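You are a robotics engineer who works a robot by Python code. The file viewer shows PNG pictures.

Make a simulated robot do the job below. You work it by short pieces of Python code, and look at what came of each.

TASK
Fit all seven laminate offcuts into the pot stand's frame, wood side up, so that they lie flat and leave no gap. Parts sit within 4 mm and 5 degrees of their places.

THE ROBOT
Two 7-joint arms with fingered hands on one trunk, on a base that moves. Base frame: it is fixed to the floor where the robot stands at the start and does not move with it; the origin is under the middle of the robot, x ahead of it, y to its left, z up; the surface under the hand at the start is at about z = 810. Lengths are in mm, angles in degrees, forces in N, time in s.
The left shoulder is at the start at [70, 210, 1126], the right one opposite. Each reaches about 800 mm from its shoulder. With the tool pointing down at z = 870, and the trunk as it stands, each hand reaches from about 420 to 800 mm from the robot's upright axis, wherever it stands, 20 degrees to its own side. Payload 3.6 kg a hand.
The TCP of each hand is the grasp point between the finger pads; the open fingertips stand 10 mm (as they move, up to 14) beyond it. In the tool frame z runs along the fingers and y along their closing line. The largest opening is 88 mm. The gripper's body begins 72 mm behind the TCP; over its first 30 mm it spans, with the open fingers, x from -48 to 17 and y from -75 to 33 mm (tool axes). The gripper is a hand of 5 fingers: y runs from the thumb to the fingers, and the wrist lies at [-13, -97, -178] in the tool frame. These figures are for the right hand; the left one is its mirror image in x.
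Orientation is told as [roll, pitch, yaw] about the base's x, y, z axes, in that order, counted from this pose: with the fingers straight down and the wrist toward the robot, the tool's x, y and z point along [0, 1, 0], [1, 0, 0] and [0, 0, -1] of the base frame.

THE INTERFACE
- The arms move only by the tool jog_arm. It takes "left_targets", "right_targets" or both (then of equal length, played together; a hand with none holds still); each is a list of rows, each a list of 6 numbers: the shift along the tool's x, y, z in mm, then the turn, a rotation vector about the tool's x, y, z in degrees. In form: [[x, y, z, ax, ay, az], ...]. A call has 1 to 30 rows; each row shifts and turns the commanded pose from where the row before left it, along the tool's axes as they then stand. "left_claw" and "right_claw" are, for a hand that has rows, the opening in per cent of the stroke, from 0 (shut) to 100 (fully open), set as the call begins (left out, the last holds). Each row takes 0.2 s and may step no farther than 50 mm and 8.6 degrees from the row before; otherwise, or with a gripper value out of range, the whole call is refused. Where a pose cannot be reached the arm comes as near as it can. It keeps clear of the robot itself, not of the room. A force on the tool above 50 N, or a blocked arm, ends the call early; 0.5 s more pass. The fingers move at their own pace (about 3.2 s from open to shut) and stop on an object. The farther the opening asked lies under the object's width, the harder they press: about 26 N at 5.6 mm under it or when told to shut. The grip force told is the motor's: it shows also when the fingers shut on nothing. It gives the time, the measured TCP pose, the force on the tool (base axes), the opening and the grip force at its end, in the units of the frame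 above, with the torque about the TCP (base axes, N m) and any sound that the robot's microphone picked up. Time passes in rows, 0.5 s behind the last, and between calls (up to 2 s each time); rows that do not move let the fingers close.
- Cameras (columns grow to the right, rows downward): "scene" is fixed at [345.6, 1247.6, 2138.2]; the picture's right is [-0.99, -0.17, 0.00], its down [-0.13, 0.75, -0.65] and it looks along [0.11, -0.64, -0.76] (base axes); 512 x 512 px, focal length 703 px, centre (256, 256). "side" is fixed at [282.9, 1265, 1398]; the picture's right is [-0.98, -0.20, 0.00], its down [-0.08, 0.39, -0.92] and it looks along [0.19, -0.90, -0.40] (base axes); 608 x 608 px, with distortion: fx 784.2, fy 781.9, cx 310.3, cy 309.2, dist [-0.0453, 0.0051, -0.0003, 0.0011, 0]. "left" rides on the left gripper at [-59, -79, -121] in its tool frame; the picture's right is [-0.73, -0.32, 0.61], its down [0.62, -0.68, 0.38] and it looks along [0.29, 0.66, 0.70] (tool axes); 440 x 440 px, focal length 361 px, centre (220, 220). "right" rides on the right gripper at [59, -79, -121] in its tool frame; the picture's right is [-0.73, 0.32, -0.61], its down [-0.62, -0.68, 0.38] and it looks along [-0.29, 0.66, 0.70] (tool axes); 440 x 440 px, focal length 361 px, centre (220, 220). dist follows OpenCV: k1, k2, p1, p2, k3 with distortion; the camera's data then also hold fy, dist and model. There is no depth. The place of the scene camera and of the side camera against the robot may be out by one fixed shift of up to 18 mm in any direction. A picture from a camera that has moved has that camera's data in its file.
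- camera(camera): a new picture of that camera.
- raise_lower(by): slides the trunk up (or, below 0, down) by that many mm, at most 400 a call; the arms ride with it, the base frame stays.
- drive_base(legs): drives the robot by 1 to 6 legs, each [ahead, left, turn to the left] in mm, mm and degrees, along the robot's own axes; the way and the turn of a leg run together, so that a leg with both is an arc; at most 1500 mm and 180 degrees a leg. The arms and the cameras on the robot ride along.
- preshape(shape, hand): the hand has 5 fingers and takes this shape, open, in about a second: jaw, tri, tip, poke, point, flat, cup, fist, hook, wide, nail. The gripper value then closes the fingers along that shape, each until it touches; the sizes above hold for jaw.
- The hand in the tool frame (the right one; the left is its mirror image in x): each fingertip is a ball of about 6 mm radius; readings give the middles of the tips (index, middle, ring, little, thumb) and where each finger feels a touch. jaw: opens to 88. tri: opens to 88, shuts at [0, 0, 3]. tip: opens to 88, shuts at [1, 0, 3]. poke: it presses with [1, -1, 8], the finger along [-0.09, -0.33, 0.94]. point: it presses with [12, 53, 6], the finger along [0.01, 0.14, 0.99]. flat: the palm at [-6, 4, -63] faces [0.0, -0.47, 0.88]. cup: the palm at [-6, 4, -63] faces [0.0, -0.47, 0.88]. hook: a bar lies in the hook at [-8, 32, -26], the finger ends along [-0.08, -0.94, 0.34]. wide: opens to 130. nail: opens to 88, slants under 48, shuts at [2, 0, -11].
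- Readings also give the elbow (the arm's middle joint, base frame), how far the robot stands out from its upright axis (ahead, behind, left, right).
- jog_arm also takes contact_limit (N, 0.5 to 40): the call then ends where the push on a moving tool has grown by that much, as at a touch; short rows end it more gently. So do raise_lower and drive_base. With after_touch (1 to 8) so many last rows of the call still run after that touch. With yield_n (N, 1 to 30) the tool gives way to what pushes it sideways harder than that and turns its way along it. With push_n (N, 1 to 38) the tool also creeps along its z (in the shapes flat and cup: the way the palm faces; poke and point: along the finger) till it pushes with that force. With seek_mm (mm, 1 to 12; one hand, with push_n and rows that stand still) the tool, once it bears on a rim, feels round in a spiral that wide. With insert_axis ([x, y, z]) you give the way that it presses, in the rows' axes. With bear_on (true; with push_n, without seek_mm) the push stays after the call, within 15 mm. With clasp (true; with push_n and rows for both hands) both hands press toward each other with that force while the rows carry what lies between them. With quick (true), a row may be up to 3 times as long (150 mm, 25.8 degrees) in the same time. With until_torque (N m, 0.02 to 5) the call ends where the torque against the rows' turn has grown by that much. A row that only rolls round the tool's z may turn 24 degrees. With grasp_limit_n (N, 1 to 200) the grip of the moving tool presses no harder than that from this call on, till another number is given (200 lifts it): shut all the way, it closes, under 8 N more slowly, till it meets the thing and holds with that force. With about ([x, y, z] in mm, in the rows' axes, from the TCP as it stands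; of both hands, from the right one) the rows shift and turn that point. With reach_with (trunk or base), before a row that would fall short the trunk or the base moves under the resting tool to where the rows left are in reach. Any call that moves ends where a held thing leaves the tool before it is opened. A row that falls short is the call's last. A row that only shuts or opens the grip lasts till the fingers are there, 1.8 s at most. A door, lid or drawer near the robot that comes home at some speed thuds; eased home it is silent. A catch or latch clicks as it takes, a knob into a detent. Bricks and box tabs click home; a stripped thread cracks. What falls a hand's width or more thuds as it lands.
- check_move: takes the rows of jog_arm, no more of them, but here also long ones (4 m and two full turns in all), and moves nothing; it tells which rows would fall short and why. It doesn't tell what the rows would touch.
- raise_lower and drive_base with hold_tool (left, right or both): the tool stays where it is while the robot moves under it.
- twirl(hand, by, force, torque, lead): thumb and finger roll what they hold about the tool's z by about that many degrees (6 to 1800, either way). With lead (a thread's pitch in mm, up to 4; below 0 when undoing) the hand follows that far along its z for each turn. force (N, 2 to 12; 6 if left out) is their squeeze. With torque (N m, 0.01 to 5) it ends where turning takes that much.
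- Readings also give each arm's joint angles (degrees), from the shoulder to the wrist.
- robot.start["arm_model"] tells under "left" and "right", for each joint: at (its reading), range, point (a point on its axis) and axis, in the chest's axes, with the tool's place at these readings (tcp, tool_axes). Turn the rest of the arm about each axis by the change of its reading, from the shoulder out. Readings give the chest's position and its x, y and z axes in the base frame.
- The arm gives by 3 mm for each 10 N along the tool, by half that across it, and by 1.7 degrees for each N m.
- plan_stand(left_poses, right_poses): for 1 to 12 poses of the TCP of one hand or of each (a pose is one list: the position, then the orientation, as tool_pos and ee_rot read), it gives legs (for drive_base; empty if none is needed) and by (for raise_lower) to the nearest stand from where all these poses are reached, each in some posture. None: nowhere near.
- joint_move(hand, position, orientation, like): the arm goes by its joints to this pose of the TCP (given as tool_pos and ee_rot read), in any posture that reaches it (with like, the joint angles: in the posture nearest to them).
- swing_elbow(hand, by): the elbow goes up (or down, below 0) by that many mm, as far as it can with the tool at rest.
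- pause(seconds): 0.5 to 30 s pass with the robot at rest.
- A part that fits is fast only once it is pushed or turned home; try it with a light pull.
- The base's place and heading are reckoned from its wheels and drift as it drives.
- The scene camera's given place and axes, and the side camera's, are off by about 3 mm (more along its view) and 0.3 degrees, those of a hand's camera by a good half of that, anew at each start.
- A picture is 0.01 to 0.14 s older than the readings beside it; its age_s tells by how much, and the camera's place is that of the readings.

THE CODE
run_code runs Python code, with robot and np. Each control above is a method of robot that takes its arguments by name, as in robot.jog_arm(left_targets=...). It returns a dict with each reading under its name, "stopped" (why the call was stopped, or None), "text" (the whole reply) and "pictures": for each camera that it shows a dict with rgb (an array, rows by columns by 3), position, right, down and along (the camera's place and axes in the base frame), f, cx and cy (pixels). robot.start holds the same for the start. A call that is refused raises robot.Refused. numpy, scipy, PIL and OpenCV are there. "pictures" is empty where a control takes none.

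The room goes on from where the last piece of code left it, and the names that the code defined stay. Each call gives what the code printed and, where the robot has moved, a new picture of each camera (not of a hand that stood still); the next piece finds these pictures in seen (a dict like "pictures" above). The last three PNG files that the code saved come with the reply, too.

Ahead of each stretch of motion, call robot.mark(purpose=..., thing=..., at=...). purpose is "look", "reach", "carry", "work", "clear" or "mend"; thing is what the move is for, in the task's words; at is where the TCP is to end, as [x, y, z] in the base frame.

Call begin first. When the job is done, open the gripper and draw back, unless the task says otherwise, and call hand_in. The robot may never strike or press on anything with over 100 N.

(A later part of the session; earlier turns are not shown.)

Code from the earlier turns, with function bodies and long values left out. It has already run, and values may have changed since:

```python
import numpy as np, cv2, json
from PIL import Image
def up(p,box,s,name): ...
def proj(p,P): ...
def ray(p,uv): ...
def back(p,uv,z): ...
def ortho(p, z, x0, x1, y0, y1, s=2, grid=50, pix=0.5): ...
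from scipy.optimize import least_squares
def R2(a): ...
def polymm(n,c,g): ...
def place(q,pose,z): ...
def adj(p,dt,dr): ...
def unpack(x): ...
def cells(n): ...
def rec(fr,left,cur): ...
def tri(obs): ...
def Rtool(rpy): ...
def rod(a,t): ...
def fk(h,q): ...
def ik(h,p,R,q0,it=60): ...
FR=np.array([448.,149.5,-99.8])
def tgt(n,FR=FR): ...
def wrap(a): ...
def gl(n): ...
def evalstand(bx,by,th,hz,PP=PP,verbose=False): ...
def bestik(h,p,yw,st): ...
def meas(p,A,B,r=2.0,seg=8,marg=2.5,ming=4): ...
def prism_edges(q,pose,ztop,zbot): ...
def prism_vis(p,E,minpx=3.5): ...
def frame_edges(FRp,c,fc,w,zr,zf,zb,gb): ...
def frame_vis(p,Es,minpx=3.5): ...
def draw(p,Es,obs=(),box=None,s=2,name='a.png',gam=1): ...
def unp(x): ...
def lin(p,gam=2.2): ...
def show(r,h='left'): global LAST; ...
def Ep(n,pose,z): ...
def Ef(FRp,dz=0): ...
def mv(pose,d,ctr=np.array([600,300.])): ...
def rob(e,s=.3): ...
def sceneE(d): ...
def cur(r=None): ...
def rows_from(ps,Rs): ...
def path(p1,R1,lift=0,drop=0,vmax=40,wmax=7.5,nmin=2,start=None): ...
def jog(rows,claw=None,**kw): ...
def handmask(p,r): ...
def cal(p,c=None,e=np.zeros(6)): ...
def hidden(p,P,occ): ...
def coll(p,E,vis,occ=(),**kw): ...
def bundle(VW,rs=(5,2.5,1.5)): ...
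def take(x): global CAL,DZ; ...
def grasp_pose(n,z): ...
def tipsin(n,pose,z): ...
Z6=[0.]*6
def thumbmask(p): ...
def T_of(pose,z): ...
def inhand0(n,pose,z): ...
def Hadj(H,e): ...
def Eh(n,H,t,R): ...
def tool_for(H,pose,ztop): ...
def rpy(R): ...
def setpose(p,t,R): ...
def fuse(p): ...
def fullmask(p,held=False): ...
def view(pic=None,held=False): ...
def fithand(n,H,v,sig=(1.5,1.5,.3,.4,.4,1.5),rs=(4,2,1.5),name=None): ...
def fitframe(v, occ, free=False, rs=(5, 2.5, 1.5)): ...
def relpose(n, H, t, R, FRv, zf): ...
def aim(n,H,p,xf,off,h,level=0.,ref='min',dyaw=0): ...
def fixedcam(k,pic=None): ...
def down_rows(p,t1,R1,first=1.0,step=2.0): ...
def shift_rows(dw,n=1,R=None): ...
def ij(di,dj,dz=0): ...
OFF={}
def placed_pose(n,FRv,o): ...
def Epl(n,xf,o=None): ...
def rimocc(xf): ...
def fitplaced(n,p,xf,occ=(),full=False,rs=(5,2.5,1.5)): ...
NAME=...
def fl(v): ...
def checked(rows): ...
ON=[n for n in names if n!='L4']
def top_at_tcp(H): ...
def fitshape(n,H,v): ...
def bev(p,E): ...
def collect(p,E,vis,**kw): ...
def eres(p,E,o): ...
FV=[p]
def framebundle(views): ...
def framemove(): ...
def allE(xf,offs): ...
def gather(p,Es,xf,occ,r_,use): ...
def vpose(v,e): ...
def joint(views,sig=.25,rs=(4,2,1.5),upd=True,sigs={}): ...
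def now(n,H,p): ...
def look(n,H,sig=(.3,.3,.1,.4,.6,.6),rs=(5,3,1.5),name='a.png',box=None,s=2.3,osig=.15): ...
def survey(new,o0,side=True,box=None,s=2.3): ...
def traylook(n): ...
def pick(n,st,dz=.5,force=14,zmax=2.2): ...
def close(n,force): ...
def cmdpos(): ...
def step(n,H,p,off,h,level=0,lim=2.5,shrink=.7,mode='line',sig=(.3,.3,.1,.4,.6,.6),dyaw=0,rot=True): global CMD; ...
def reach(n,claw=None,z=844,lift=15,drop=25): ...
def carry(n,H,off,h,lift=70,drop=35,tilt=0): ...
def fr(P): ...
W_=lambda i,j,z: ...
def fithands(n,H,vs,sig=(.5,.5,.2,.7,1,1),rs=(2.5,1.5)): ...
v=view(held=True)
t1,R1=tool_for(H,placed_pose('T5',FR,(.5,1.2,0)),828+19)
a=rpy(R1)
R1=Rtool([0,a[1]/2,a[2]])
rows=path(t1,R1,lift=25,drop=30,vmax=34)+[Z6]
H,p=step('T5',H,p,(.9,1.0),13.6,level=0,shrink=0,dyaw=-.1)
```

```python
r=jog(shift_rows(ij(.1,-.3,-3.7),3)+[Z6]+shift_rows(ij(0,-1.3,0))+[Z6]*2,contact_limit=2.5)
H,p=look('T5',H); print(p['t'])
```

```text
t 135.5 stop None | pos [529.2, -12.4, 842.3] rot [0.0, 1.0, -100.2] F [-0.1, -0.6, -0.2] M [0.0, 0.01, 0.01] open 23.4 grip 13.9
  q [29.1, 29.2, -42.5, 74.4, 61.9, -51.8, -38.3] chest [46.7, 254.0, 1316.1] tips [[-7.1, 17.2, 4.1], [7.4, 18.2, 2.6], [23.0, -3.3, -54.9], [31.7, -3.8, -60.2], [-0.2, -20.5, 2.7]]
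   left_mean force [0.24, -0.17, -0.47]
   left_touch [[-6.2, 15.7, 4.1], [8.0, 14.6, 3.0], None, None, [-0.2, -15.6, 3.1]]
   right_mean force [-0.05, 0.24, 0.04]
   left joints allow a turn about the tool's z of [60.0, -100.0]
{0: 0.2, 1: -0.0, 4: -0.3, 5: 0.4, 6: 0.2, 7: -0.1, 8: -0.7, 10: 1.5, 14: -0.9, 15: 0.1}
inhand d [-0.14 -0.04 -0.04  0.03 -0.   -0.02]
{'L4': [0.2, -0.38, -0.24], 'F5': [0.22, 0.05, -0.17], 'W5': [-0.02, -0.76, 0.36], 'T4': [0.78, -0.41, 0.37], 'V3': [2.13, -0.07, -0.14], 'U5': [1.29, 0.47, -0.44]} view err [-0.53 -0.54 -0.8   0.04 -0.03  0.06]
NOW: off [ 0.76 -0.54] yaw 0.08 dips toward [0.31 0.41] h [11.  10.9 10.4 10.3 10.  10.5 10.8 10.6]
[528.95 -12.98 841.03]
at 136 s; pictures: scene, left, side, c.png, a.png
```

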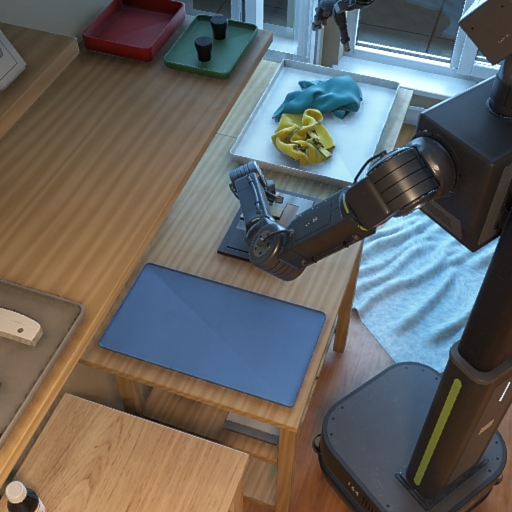

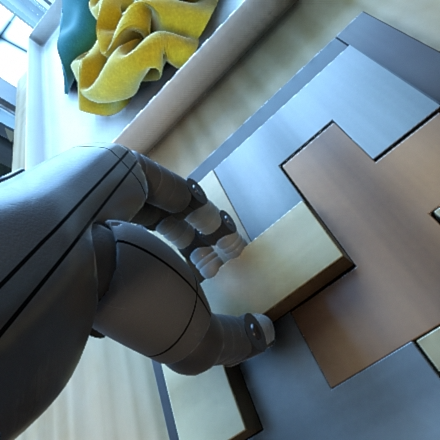

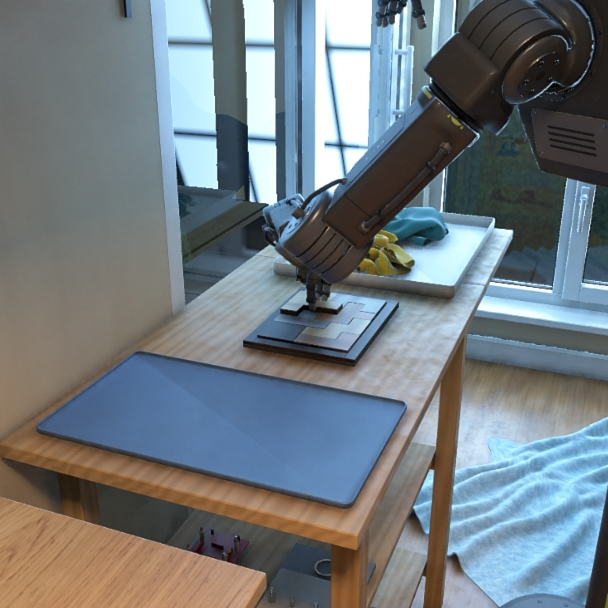

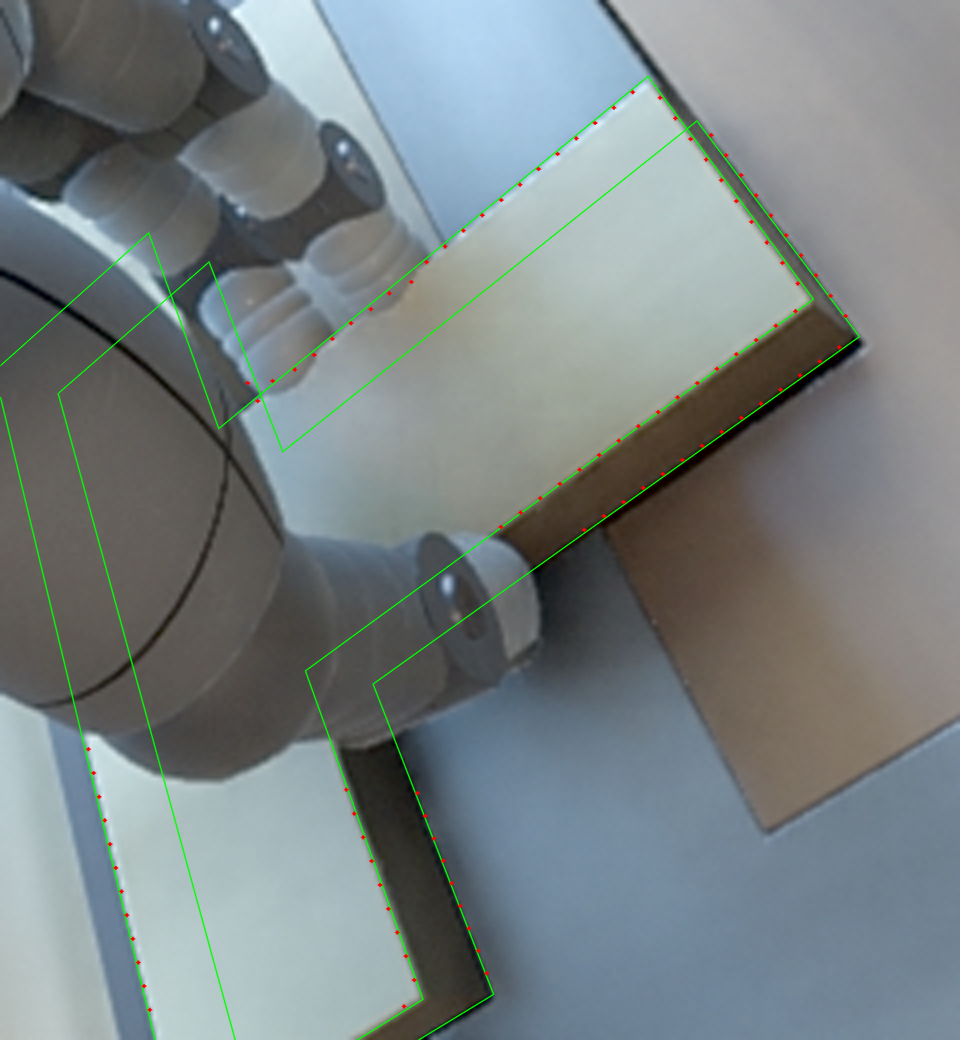

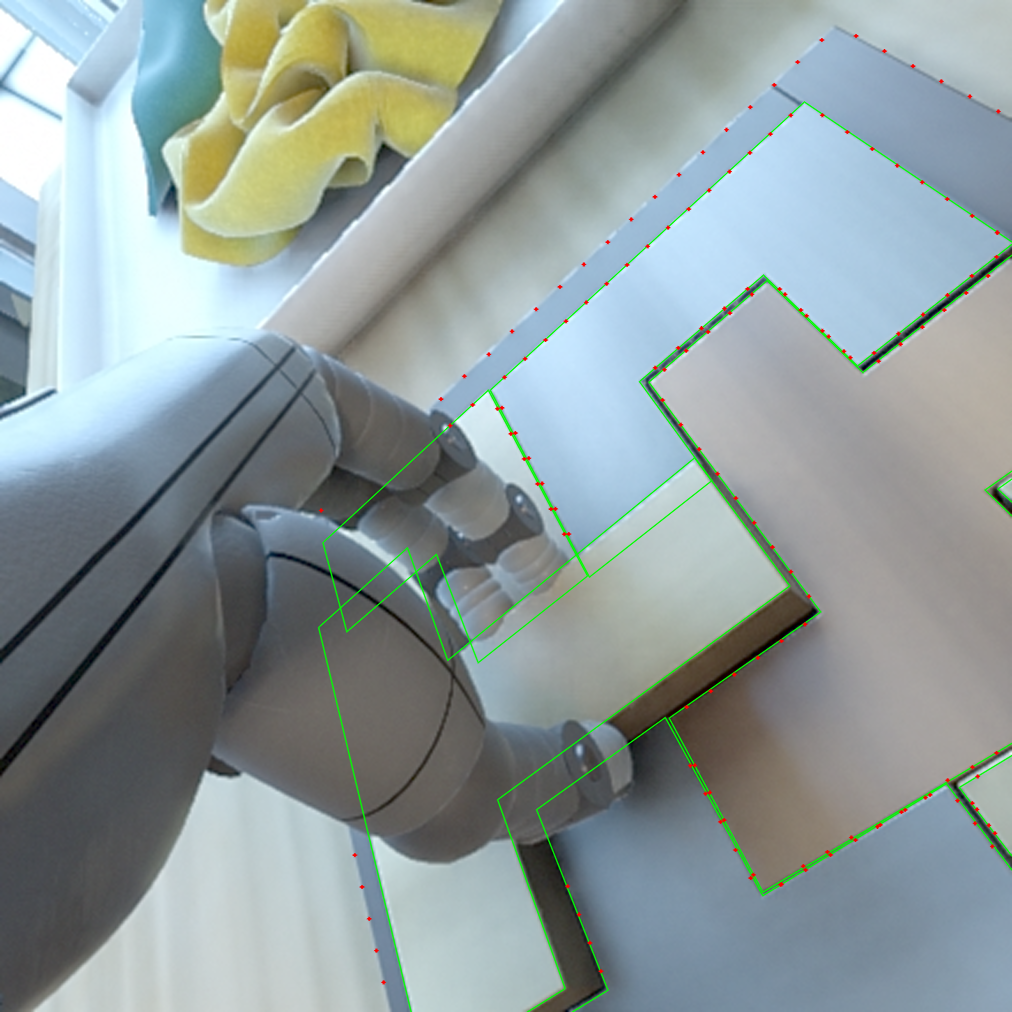

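```python
t_,_=cur(); robot.mark(purpose='clear',thing=NAME['T5'],at=fl(t_+[0,0,15]))
r=jog([Z6]+shift_rows([0,0,5])+shift_rows([0,0,10]),claw=50)
p=survey('T5',(.8,-.4,0))
```

```text
t 137.9 stop None | pos [529.9, -11.4, 855.6] rot [0.1, 1.0, -100.1] F [-0.3, -0.3, 0.1] M [0.0, -0.01, -0.01] open 44.1 grip 0.0
  q [29.4, 30.4, -42.1, 77.5, 61.4, -53.5, -36.0] chest [46.6, 253.9, 1316.1] tips [[-6.5, 28.7, 4.2], [8.2, 27.9, 2.7], [20.7, -5.9, -46.1], [30.7, -6.9, -51.8], [0.2, -28.6, 3.0]]
   left joints allow a turn about the tool's z of [60.0, -100.0]
{'L4': [0.2, -0.38, -0.24], 'F5': [0.48, 0.36, -0.75], 'W5': [0.0, -0.85, 0.33], 'T4': [0.88, -0.37, 0.18], 'V3': [1.87, -0.02, -0.14], 'U5': [1.08, 0.37, -0.3], 'T5': [1.52, -0.09, 0.14]} view err [-0.79 -0.54  0.61  0.01 -0.05  0.19]
T5 placed [-0.49 -0.99 -0.14  1.45  0.23  0.16] sd [0.13 0.18 0.1  0.25 0.21 0.2 ] n 44 med 0.08
at 138 s; pictures: scene, left, side, a.png, b.png
```

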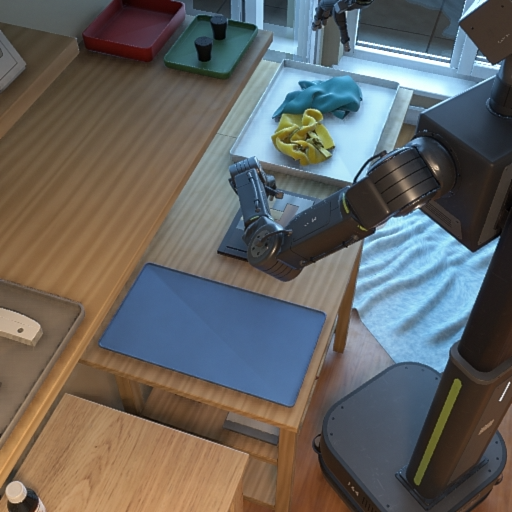

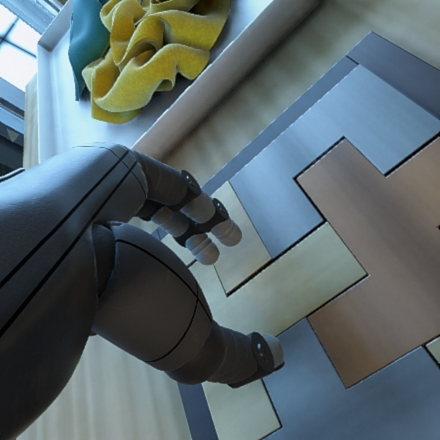

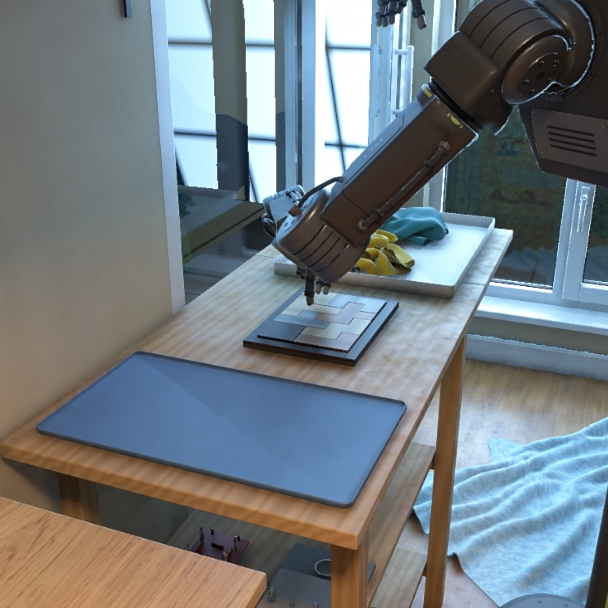

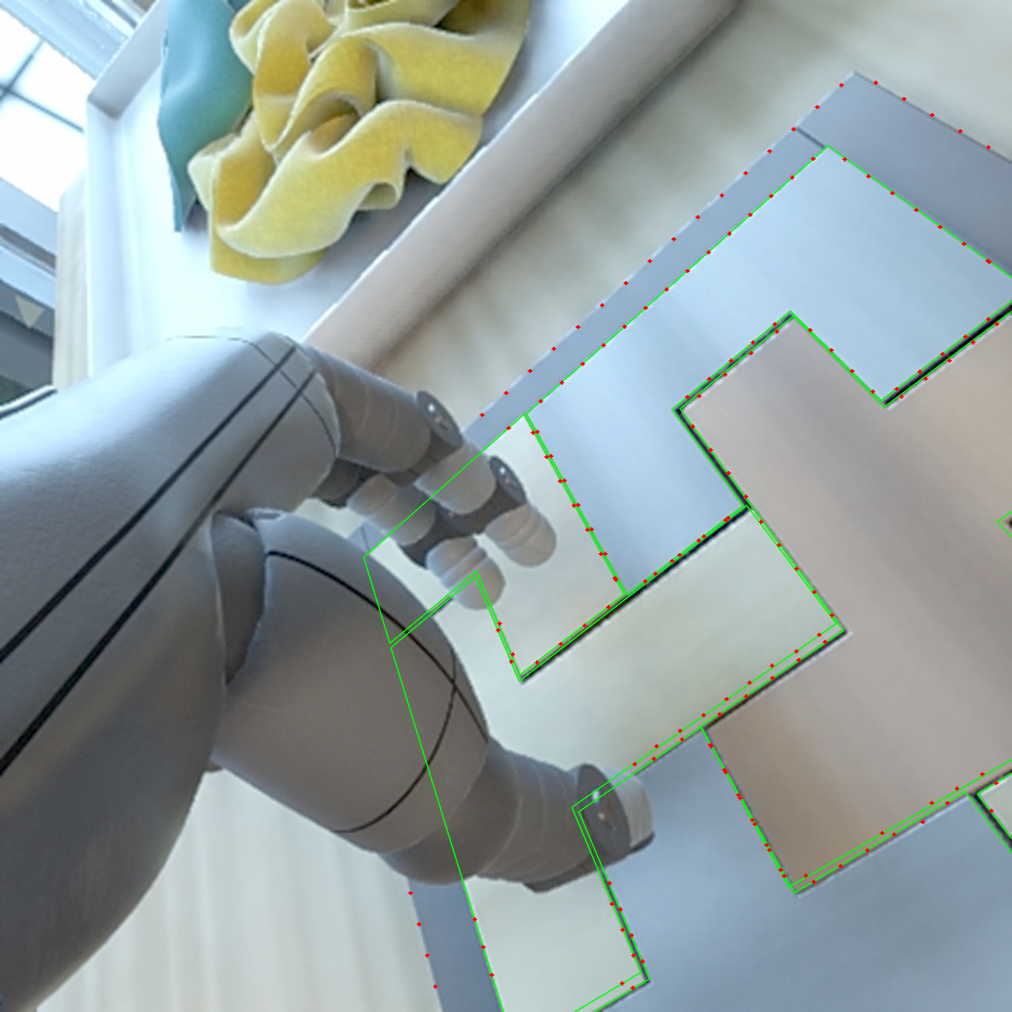

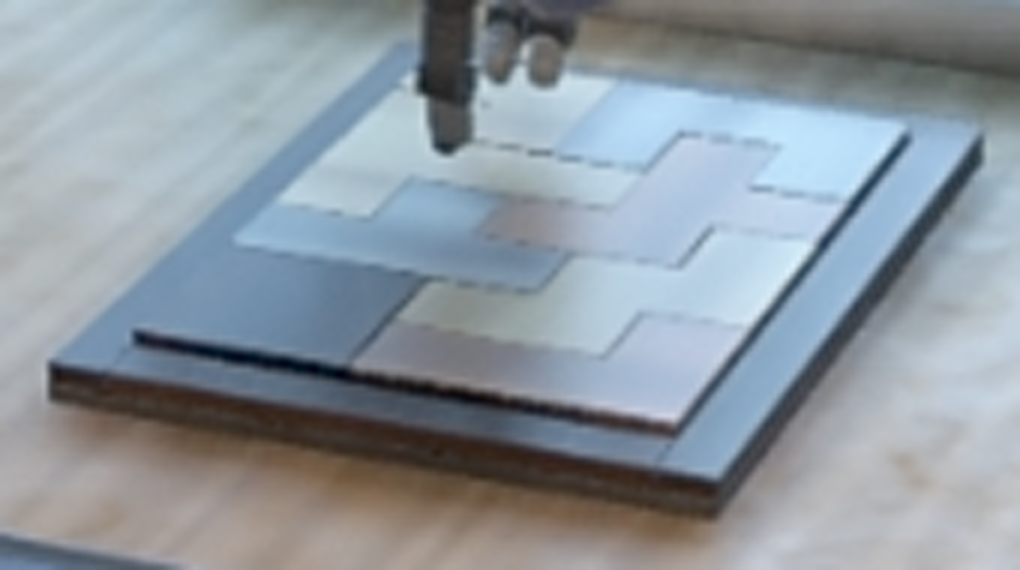

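```python
tg=np.array([520,265,930.])
rows=path(tg,-100,lift=70,drop=1)
if checked(rows):
    robot.mark(purpose='clear',thing="the pot stand's frame with all seven offcuts",at=fl(tg))
    r=jog(rows,claw=100)
    v=view(); v['use']=list(OFF); OFF['T5']=np.array([.3,-.4,0]); OFF['F5']=np.array([.2,.05,-.2])
    ps,OB=joint([v],sig=.6,rs=(2,1.5,1.2)); p=ps[0]
    draw(p,[],[],(0,0,330,300),3.2,'a.png',.6)
    draw(fixedcam('side'),[],[],(235,280,405,375),6,'b.png',.7)
    Image.fromarray(ortho(fixedcam('scene'),828,360,660,-140,200,3)).save('c.png')
    framemove()
```

```text
t 140.5 stop None | pos [519.5, 263.3, 929.3] rot [-0.4, -0.4, -100.2] F [1.0, -0.7, 0.5] M [0.0, 0.01, -0.02] open 80.9 grip 0.0
  q [-18.9, 93.0, -26.7, 115.3, 116.5, -19.0, -63.6] chest [47.2, 254.8, 1314.7] tips [[-6.4, 48.7, 1.9], [7.3, 49.4, 3.4], [20.7, -5.9, -46.1], [30.7, -6.9, -51.8], [0.4, -49.8, 1.2]]
   left joints allow a turn about the tool's z of [190.0, 0.0]
{'L4': [-0.49, -0.14, -0.11], 'F5': [-0.02, 0.07, -0.7], 'W5': [-0.4, -1.17, 0.27], 'T4': [0.48, -0.43, 0.06], 'V3': [1.88, 0.04, -0.21], 'U5': [1.11, 0.39, -0.29], 'T5': [0.05, -0.46, -0.06]} view err [-0.44  0.86 -0.16 -0.06  0.13 -0.07]
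scene [-1.18  0.05  0.04 -0.02]
side [ 0.01  1.34  0.05 -0.03]
at 143 s; pictures: scene, left, side, a.png, b.png, c.png
```

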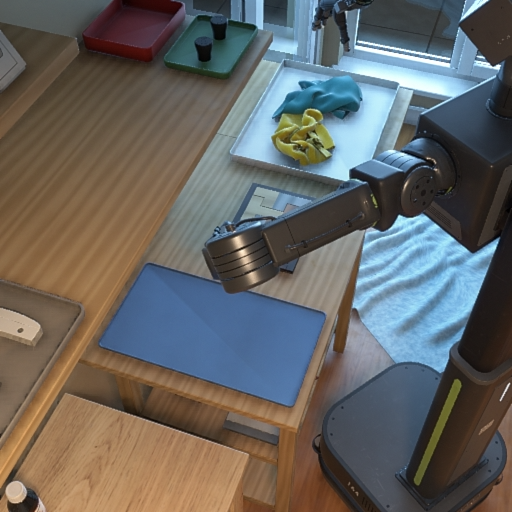

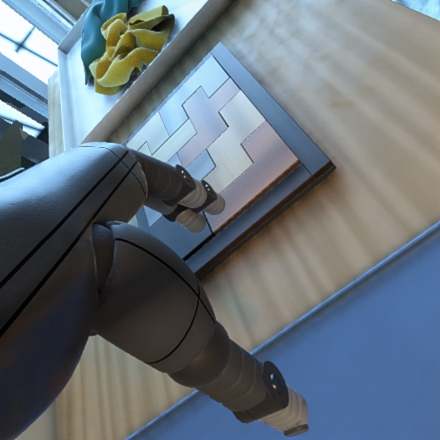

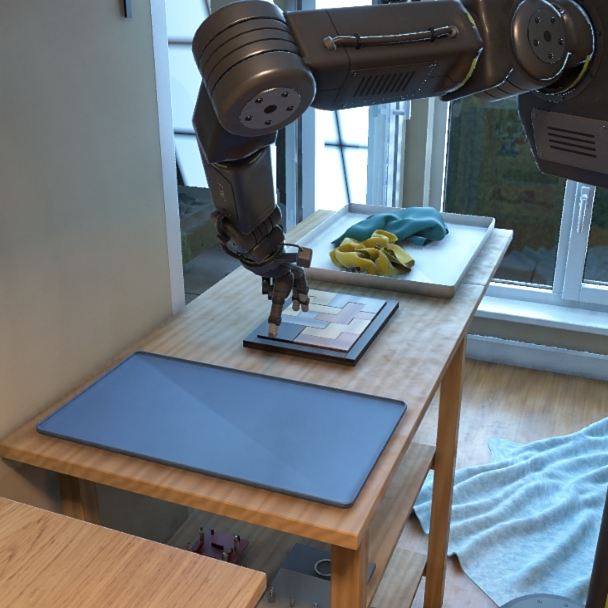

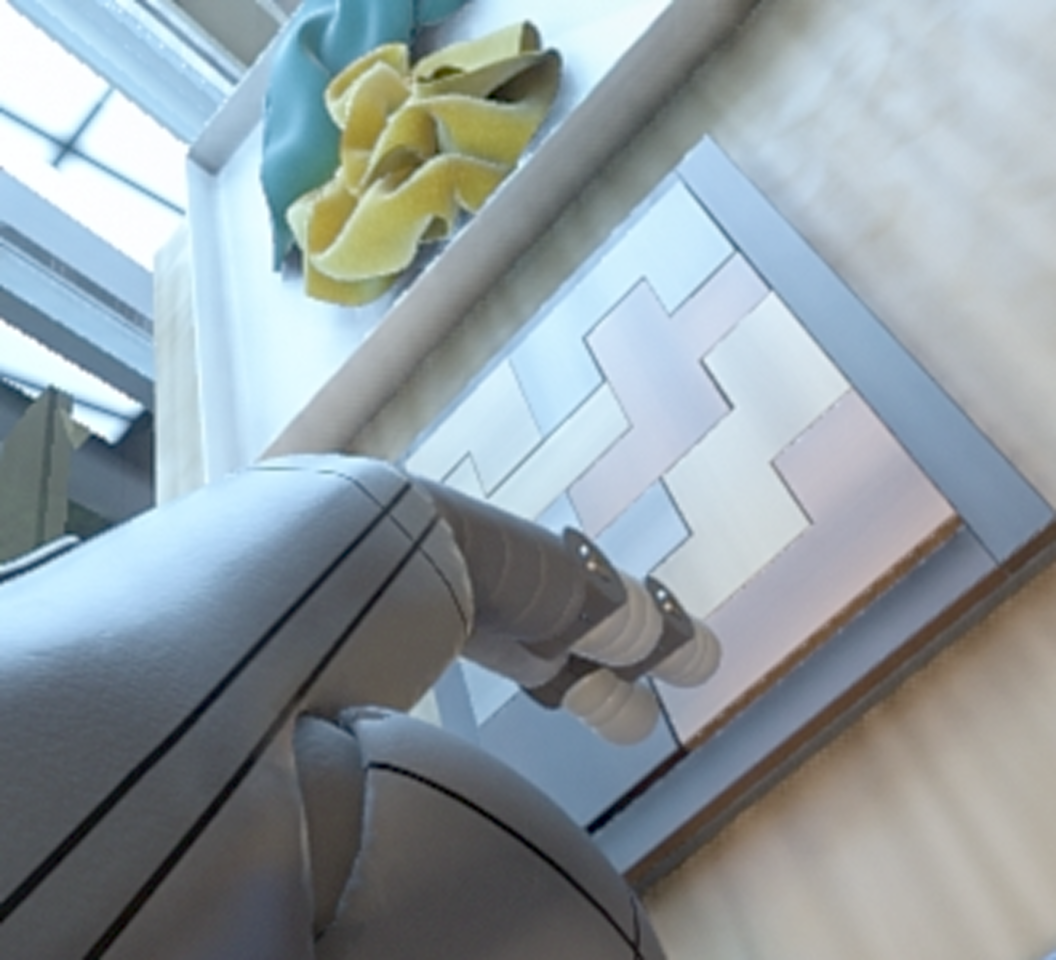

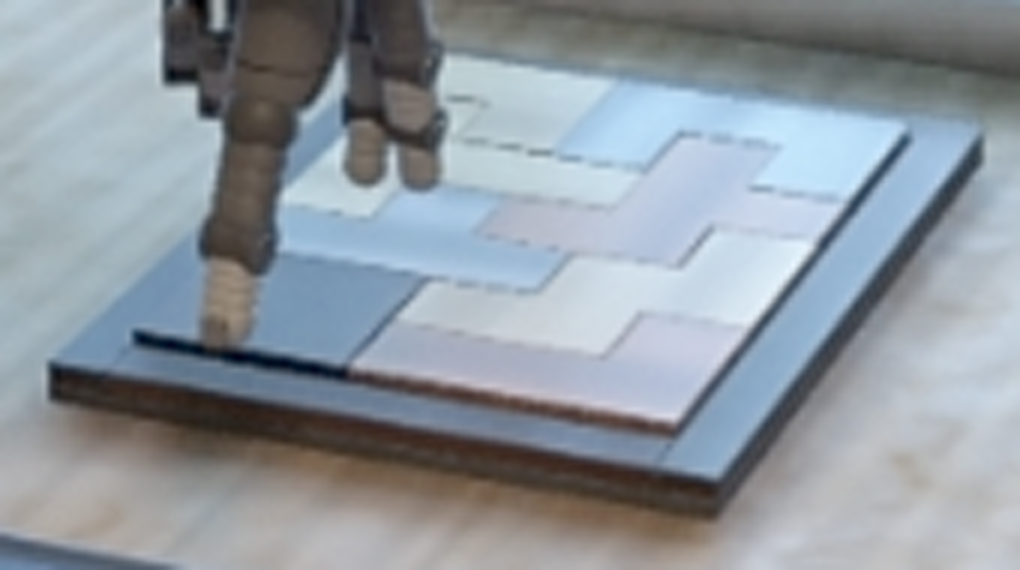

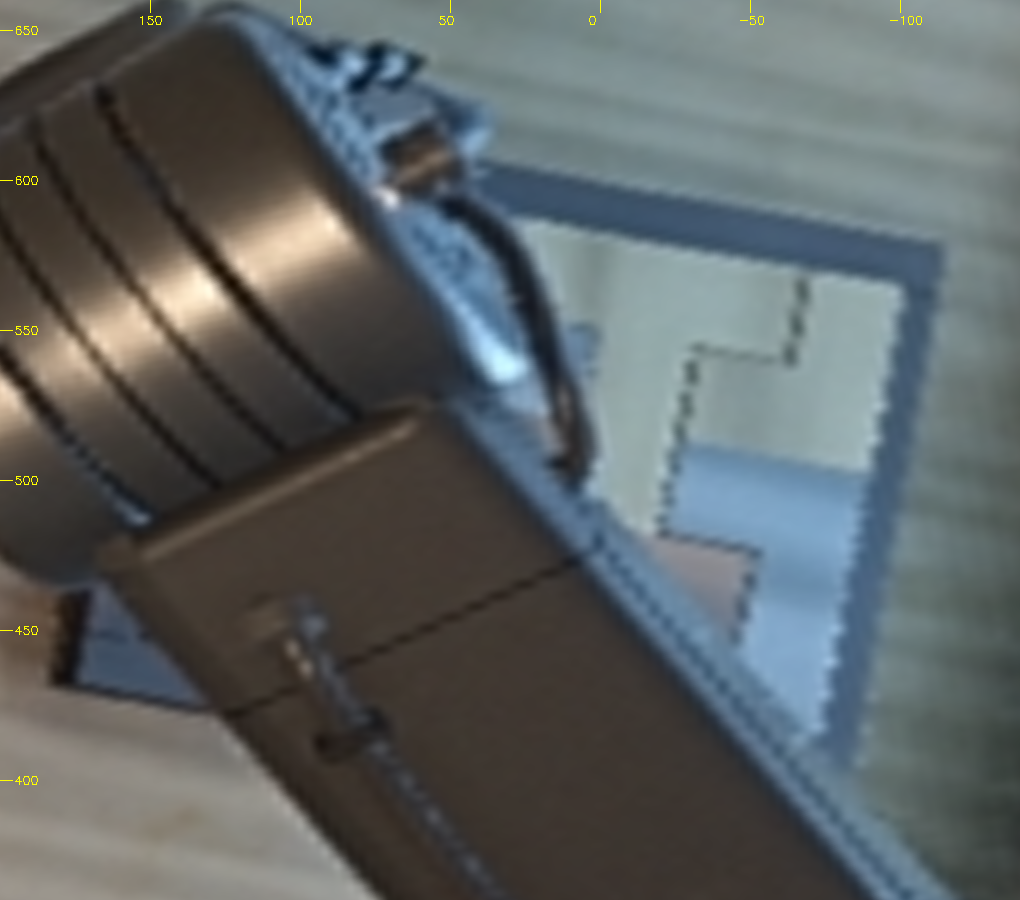

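Request:
hand_in()

```text
Handed in.
```

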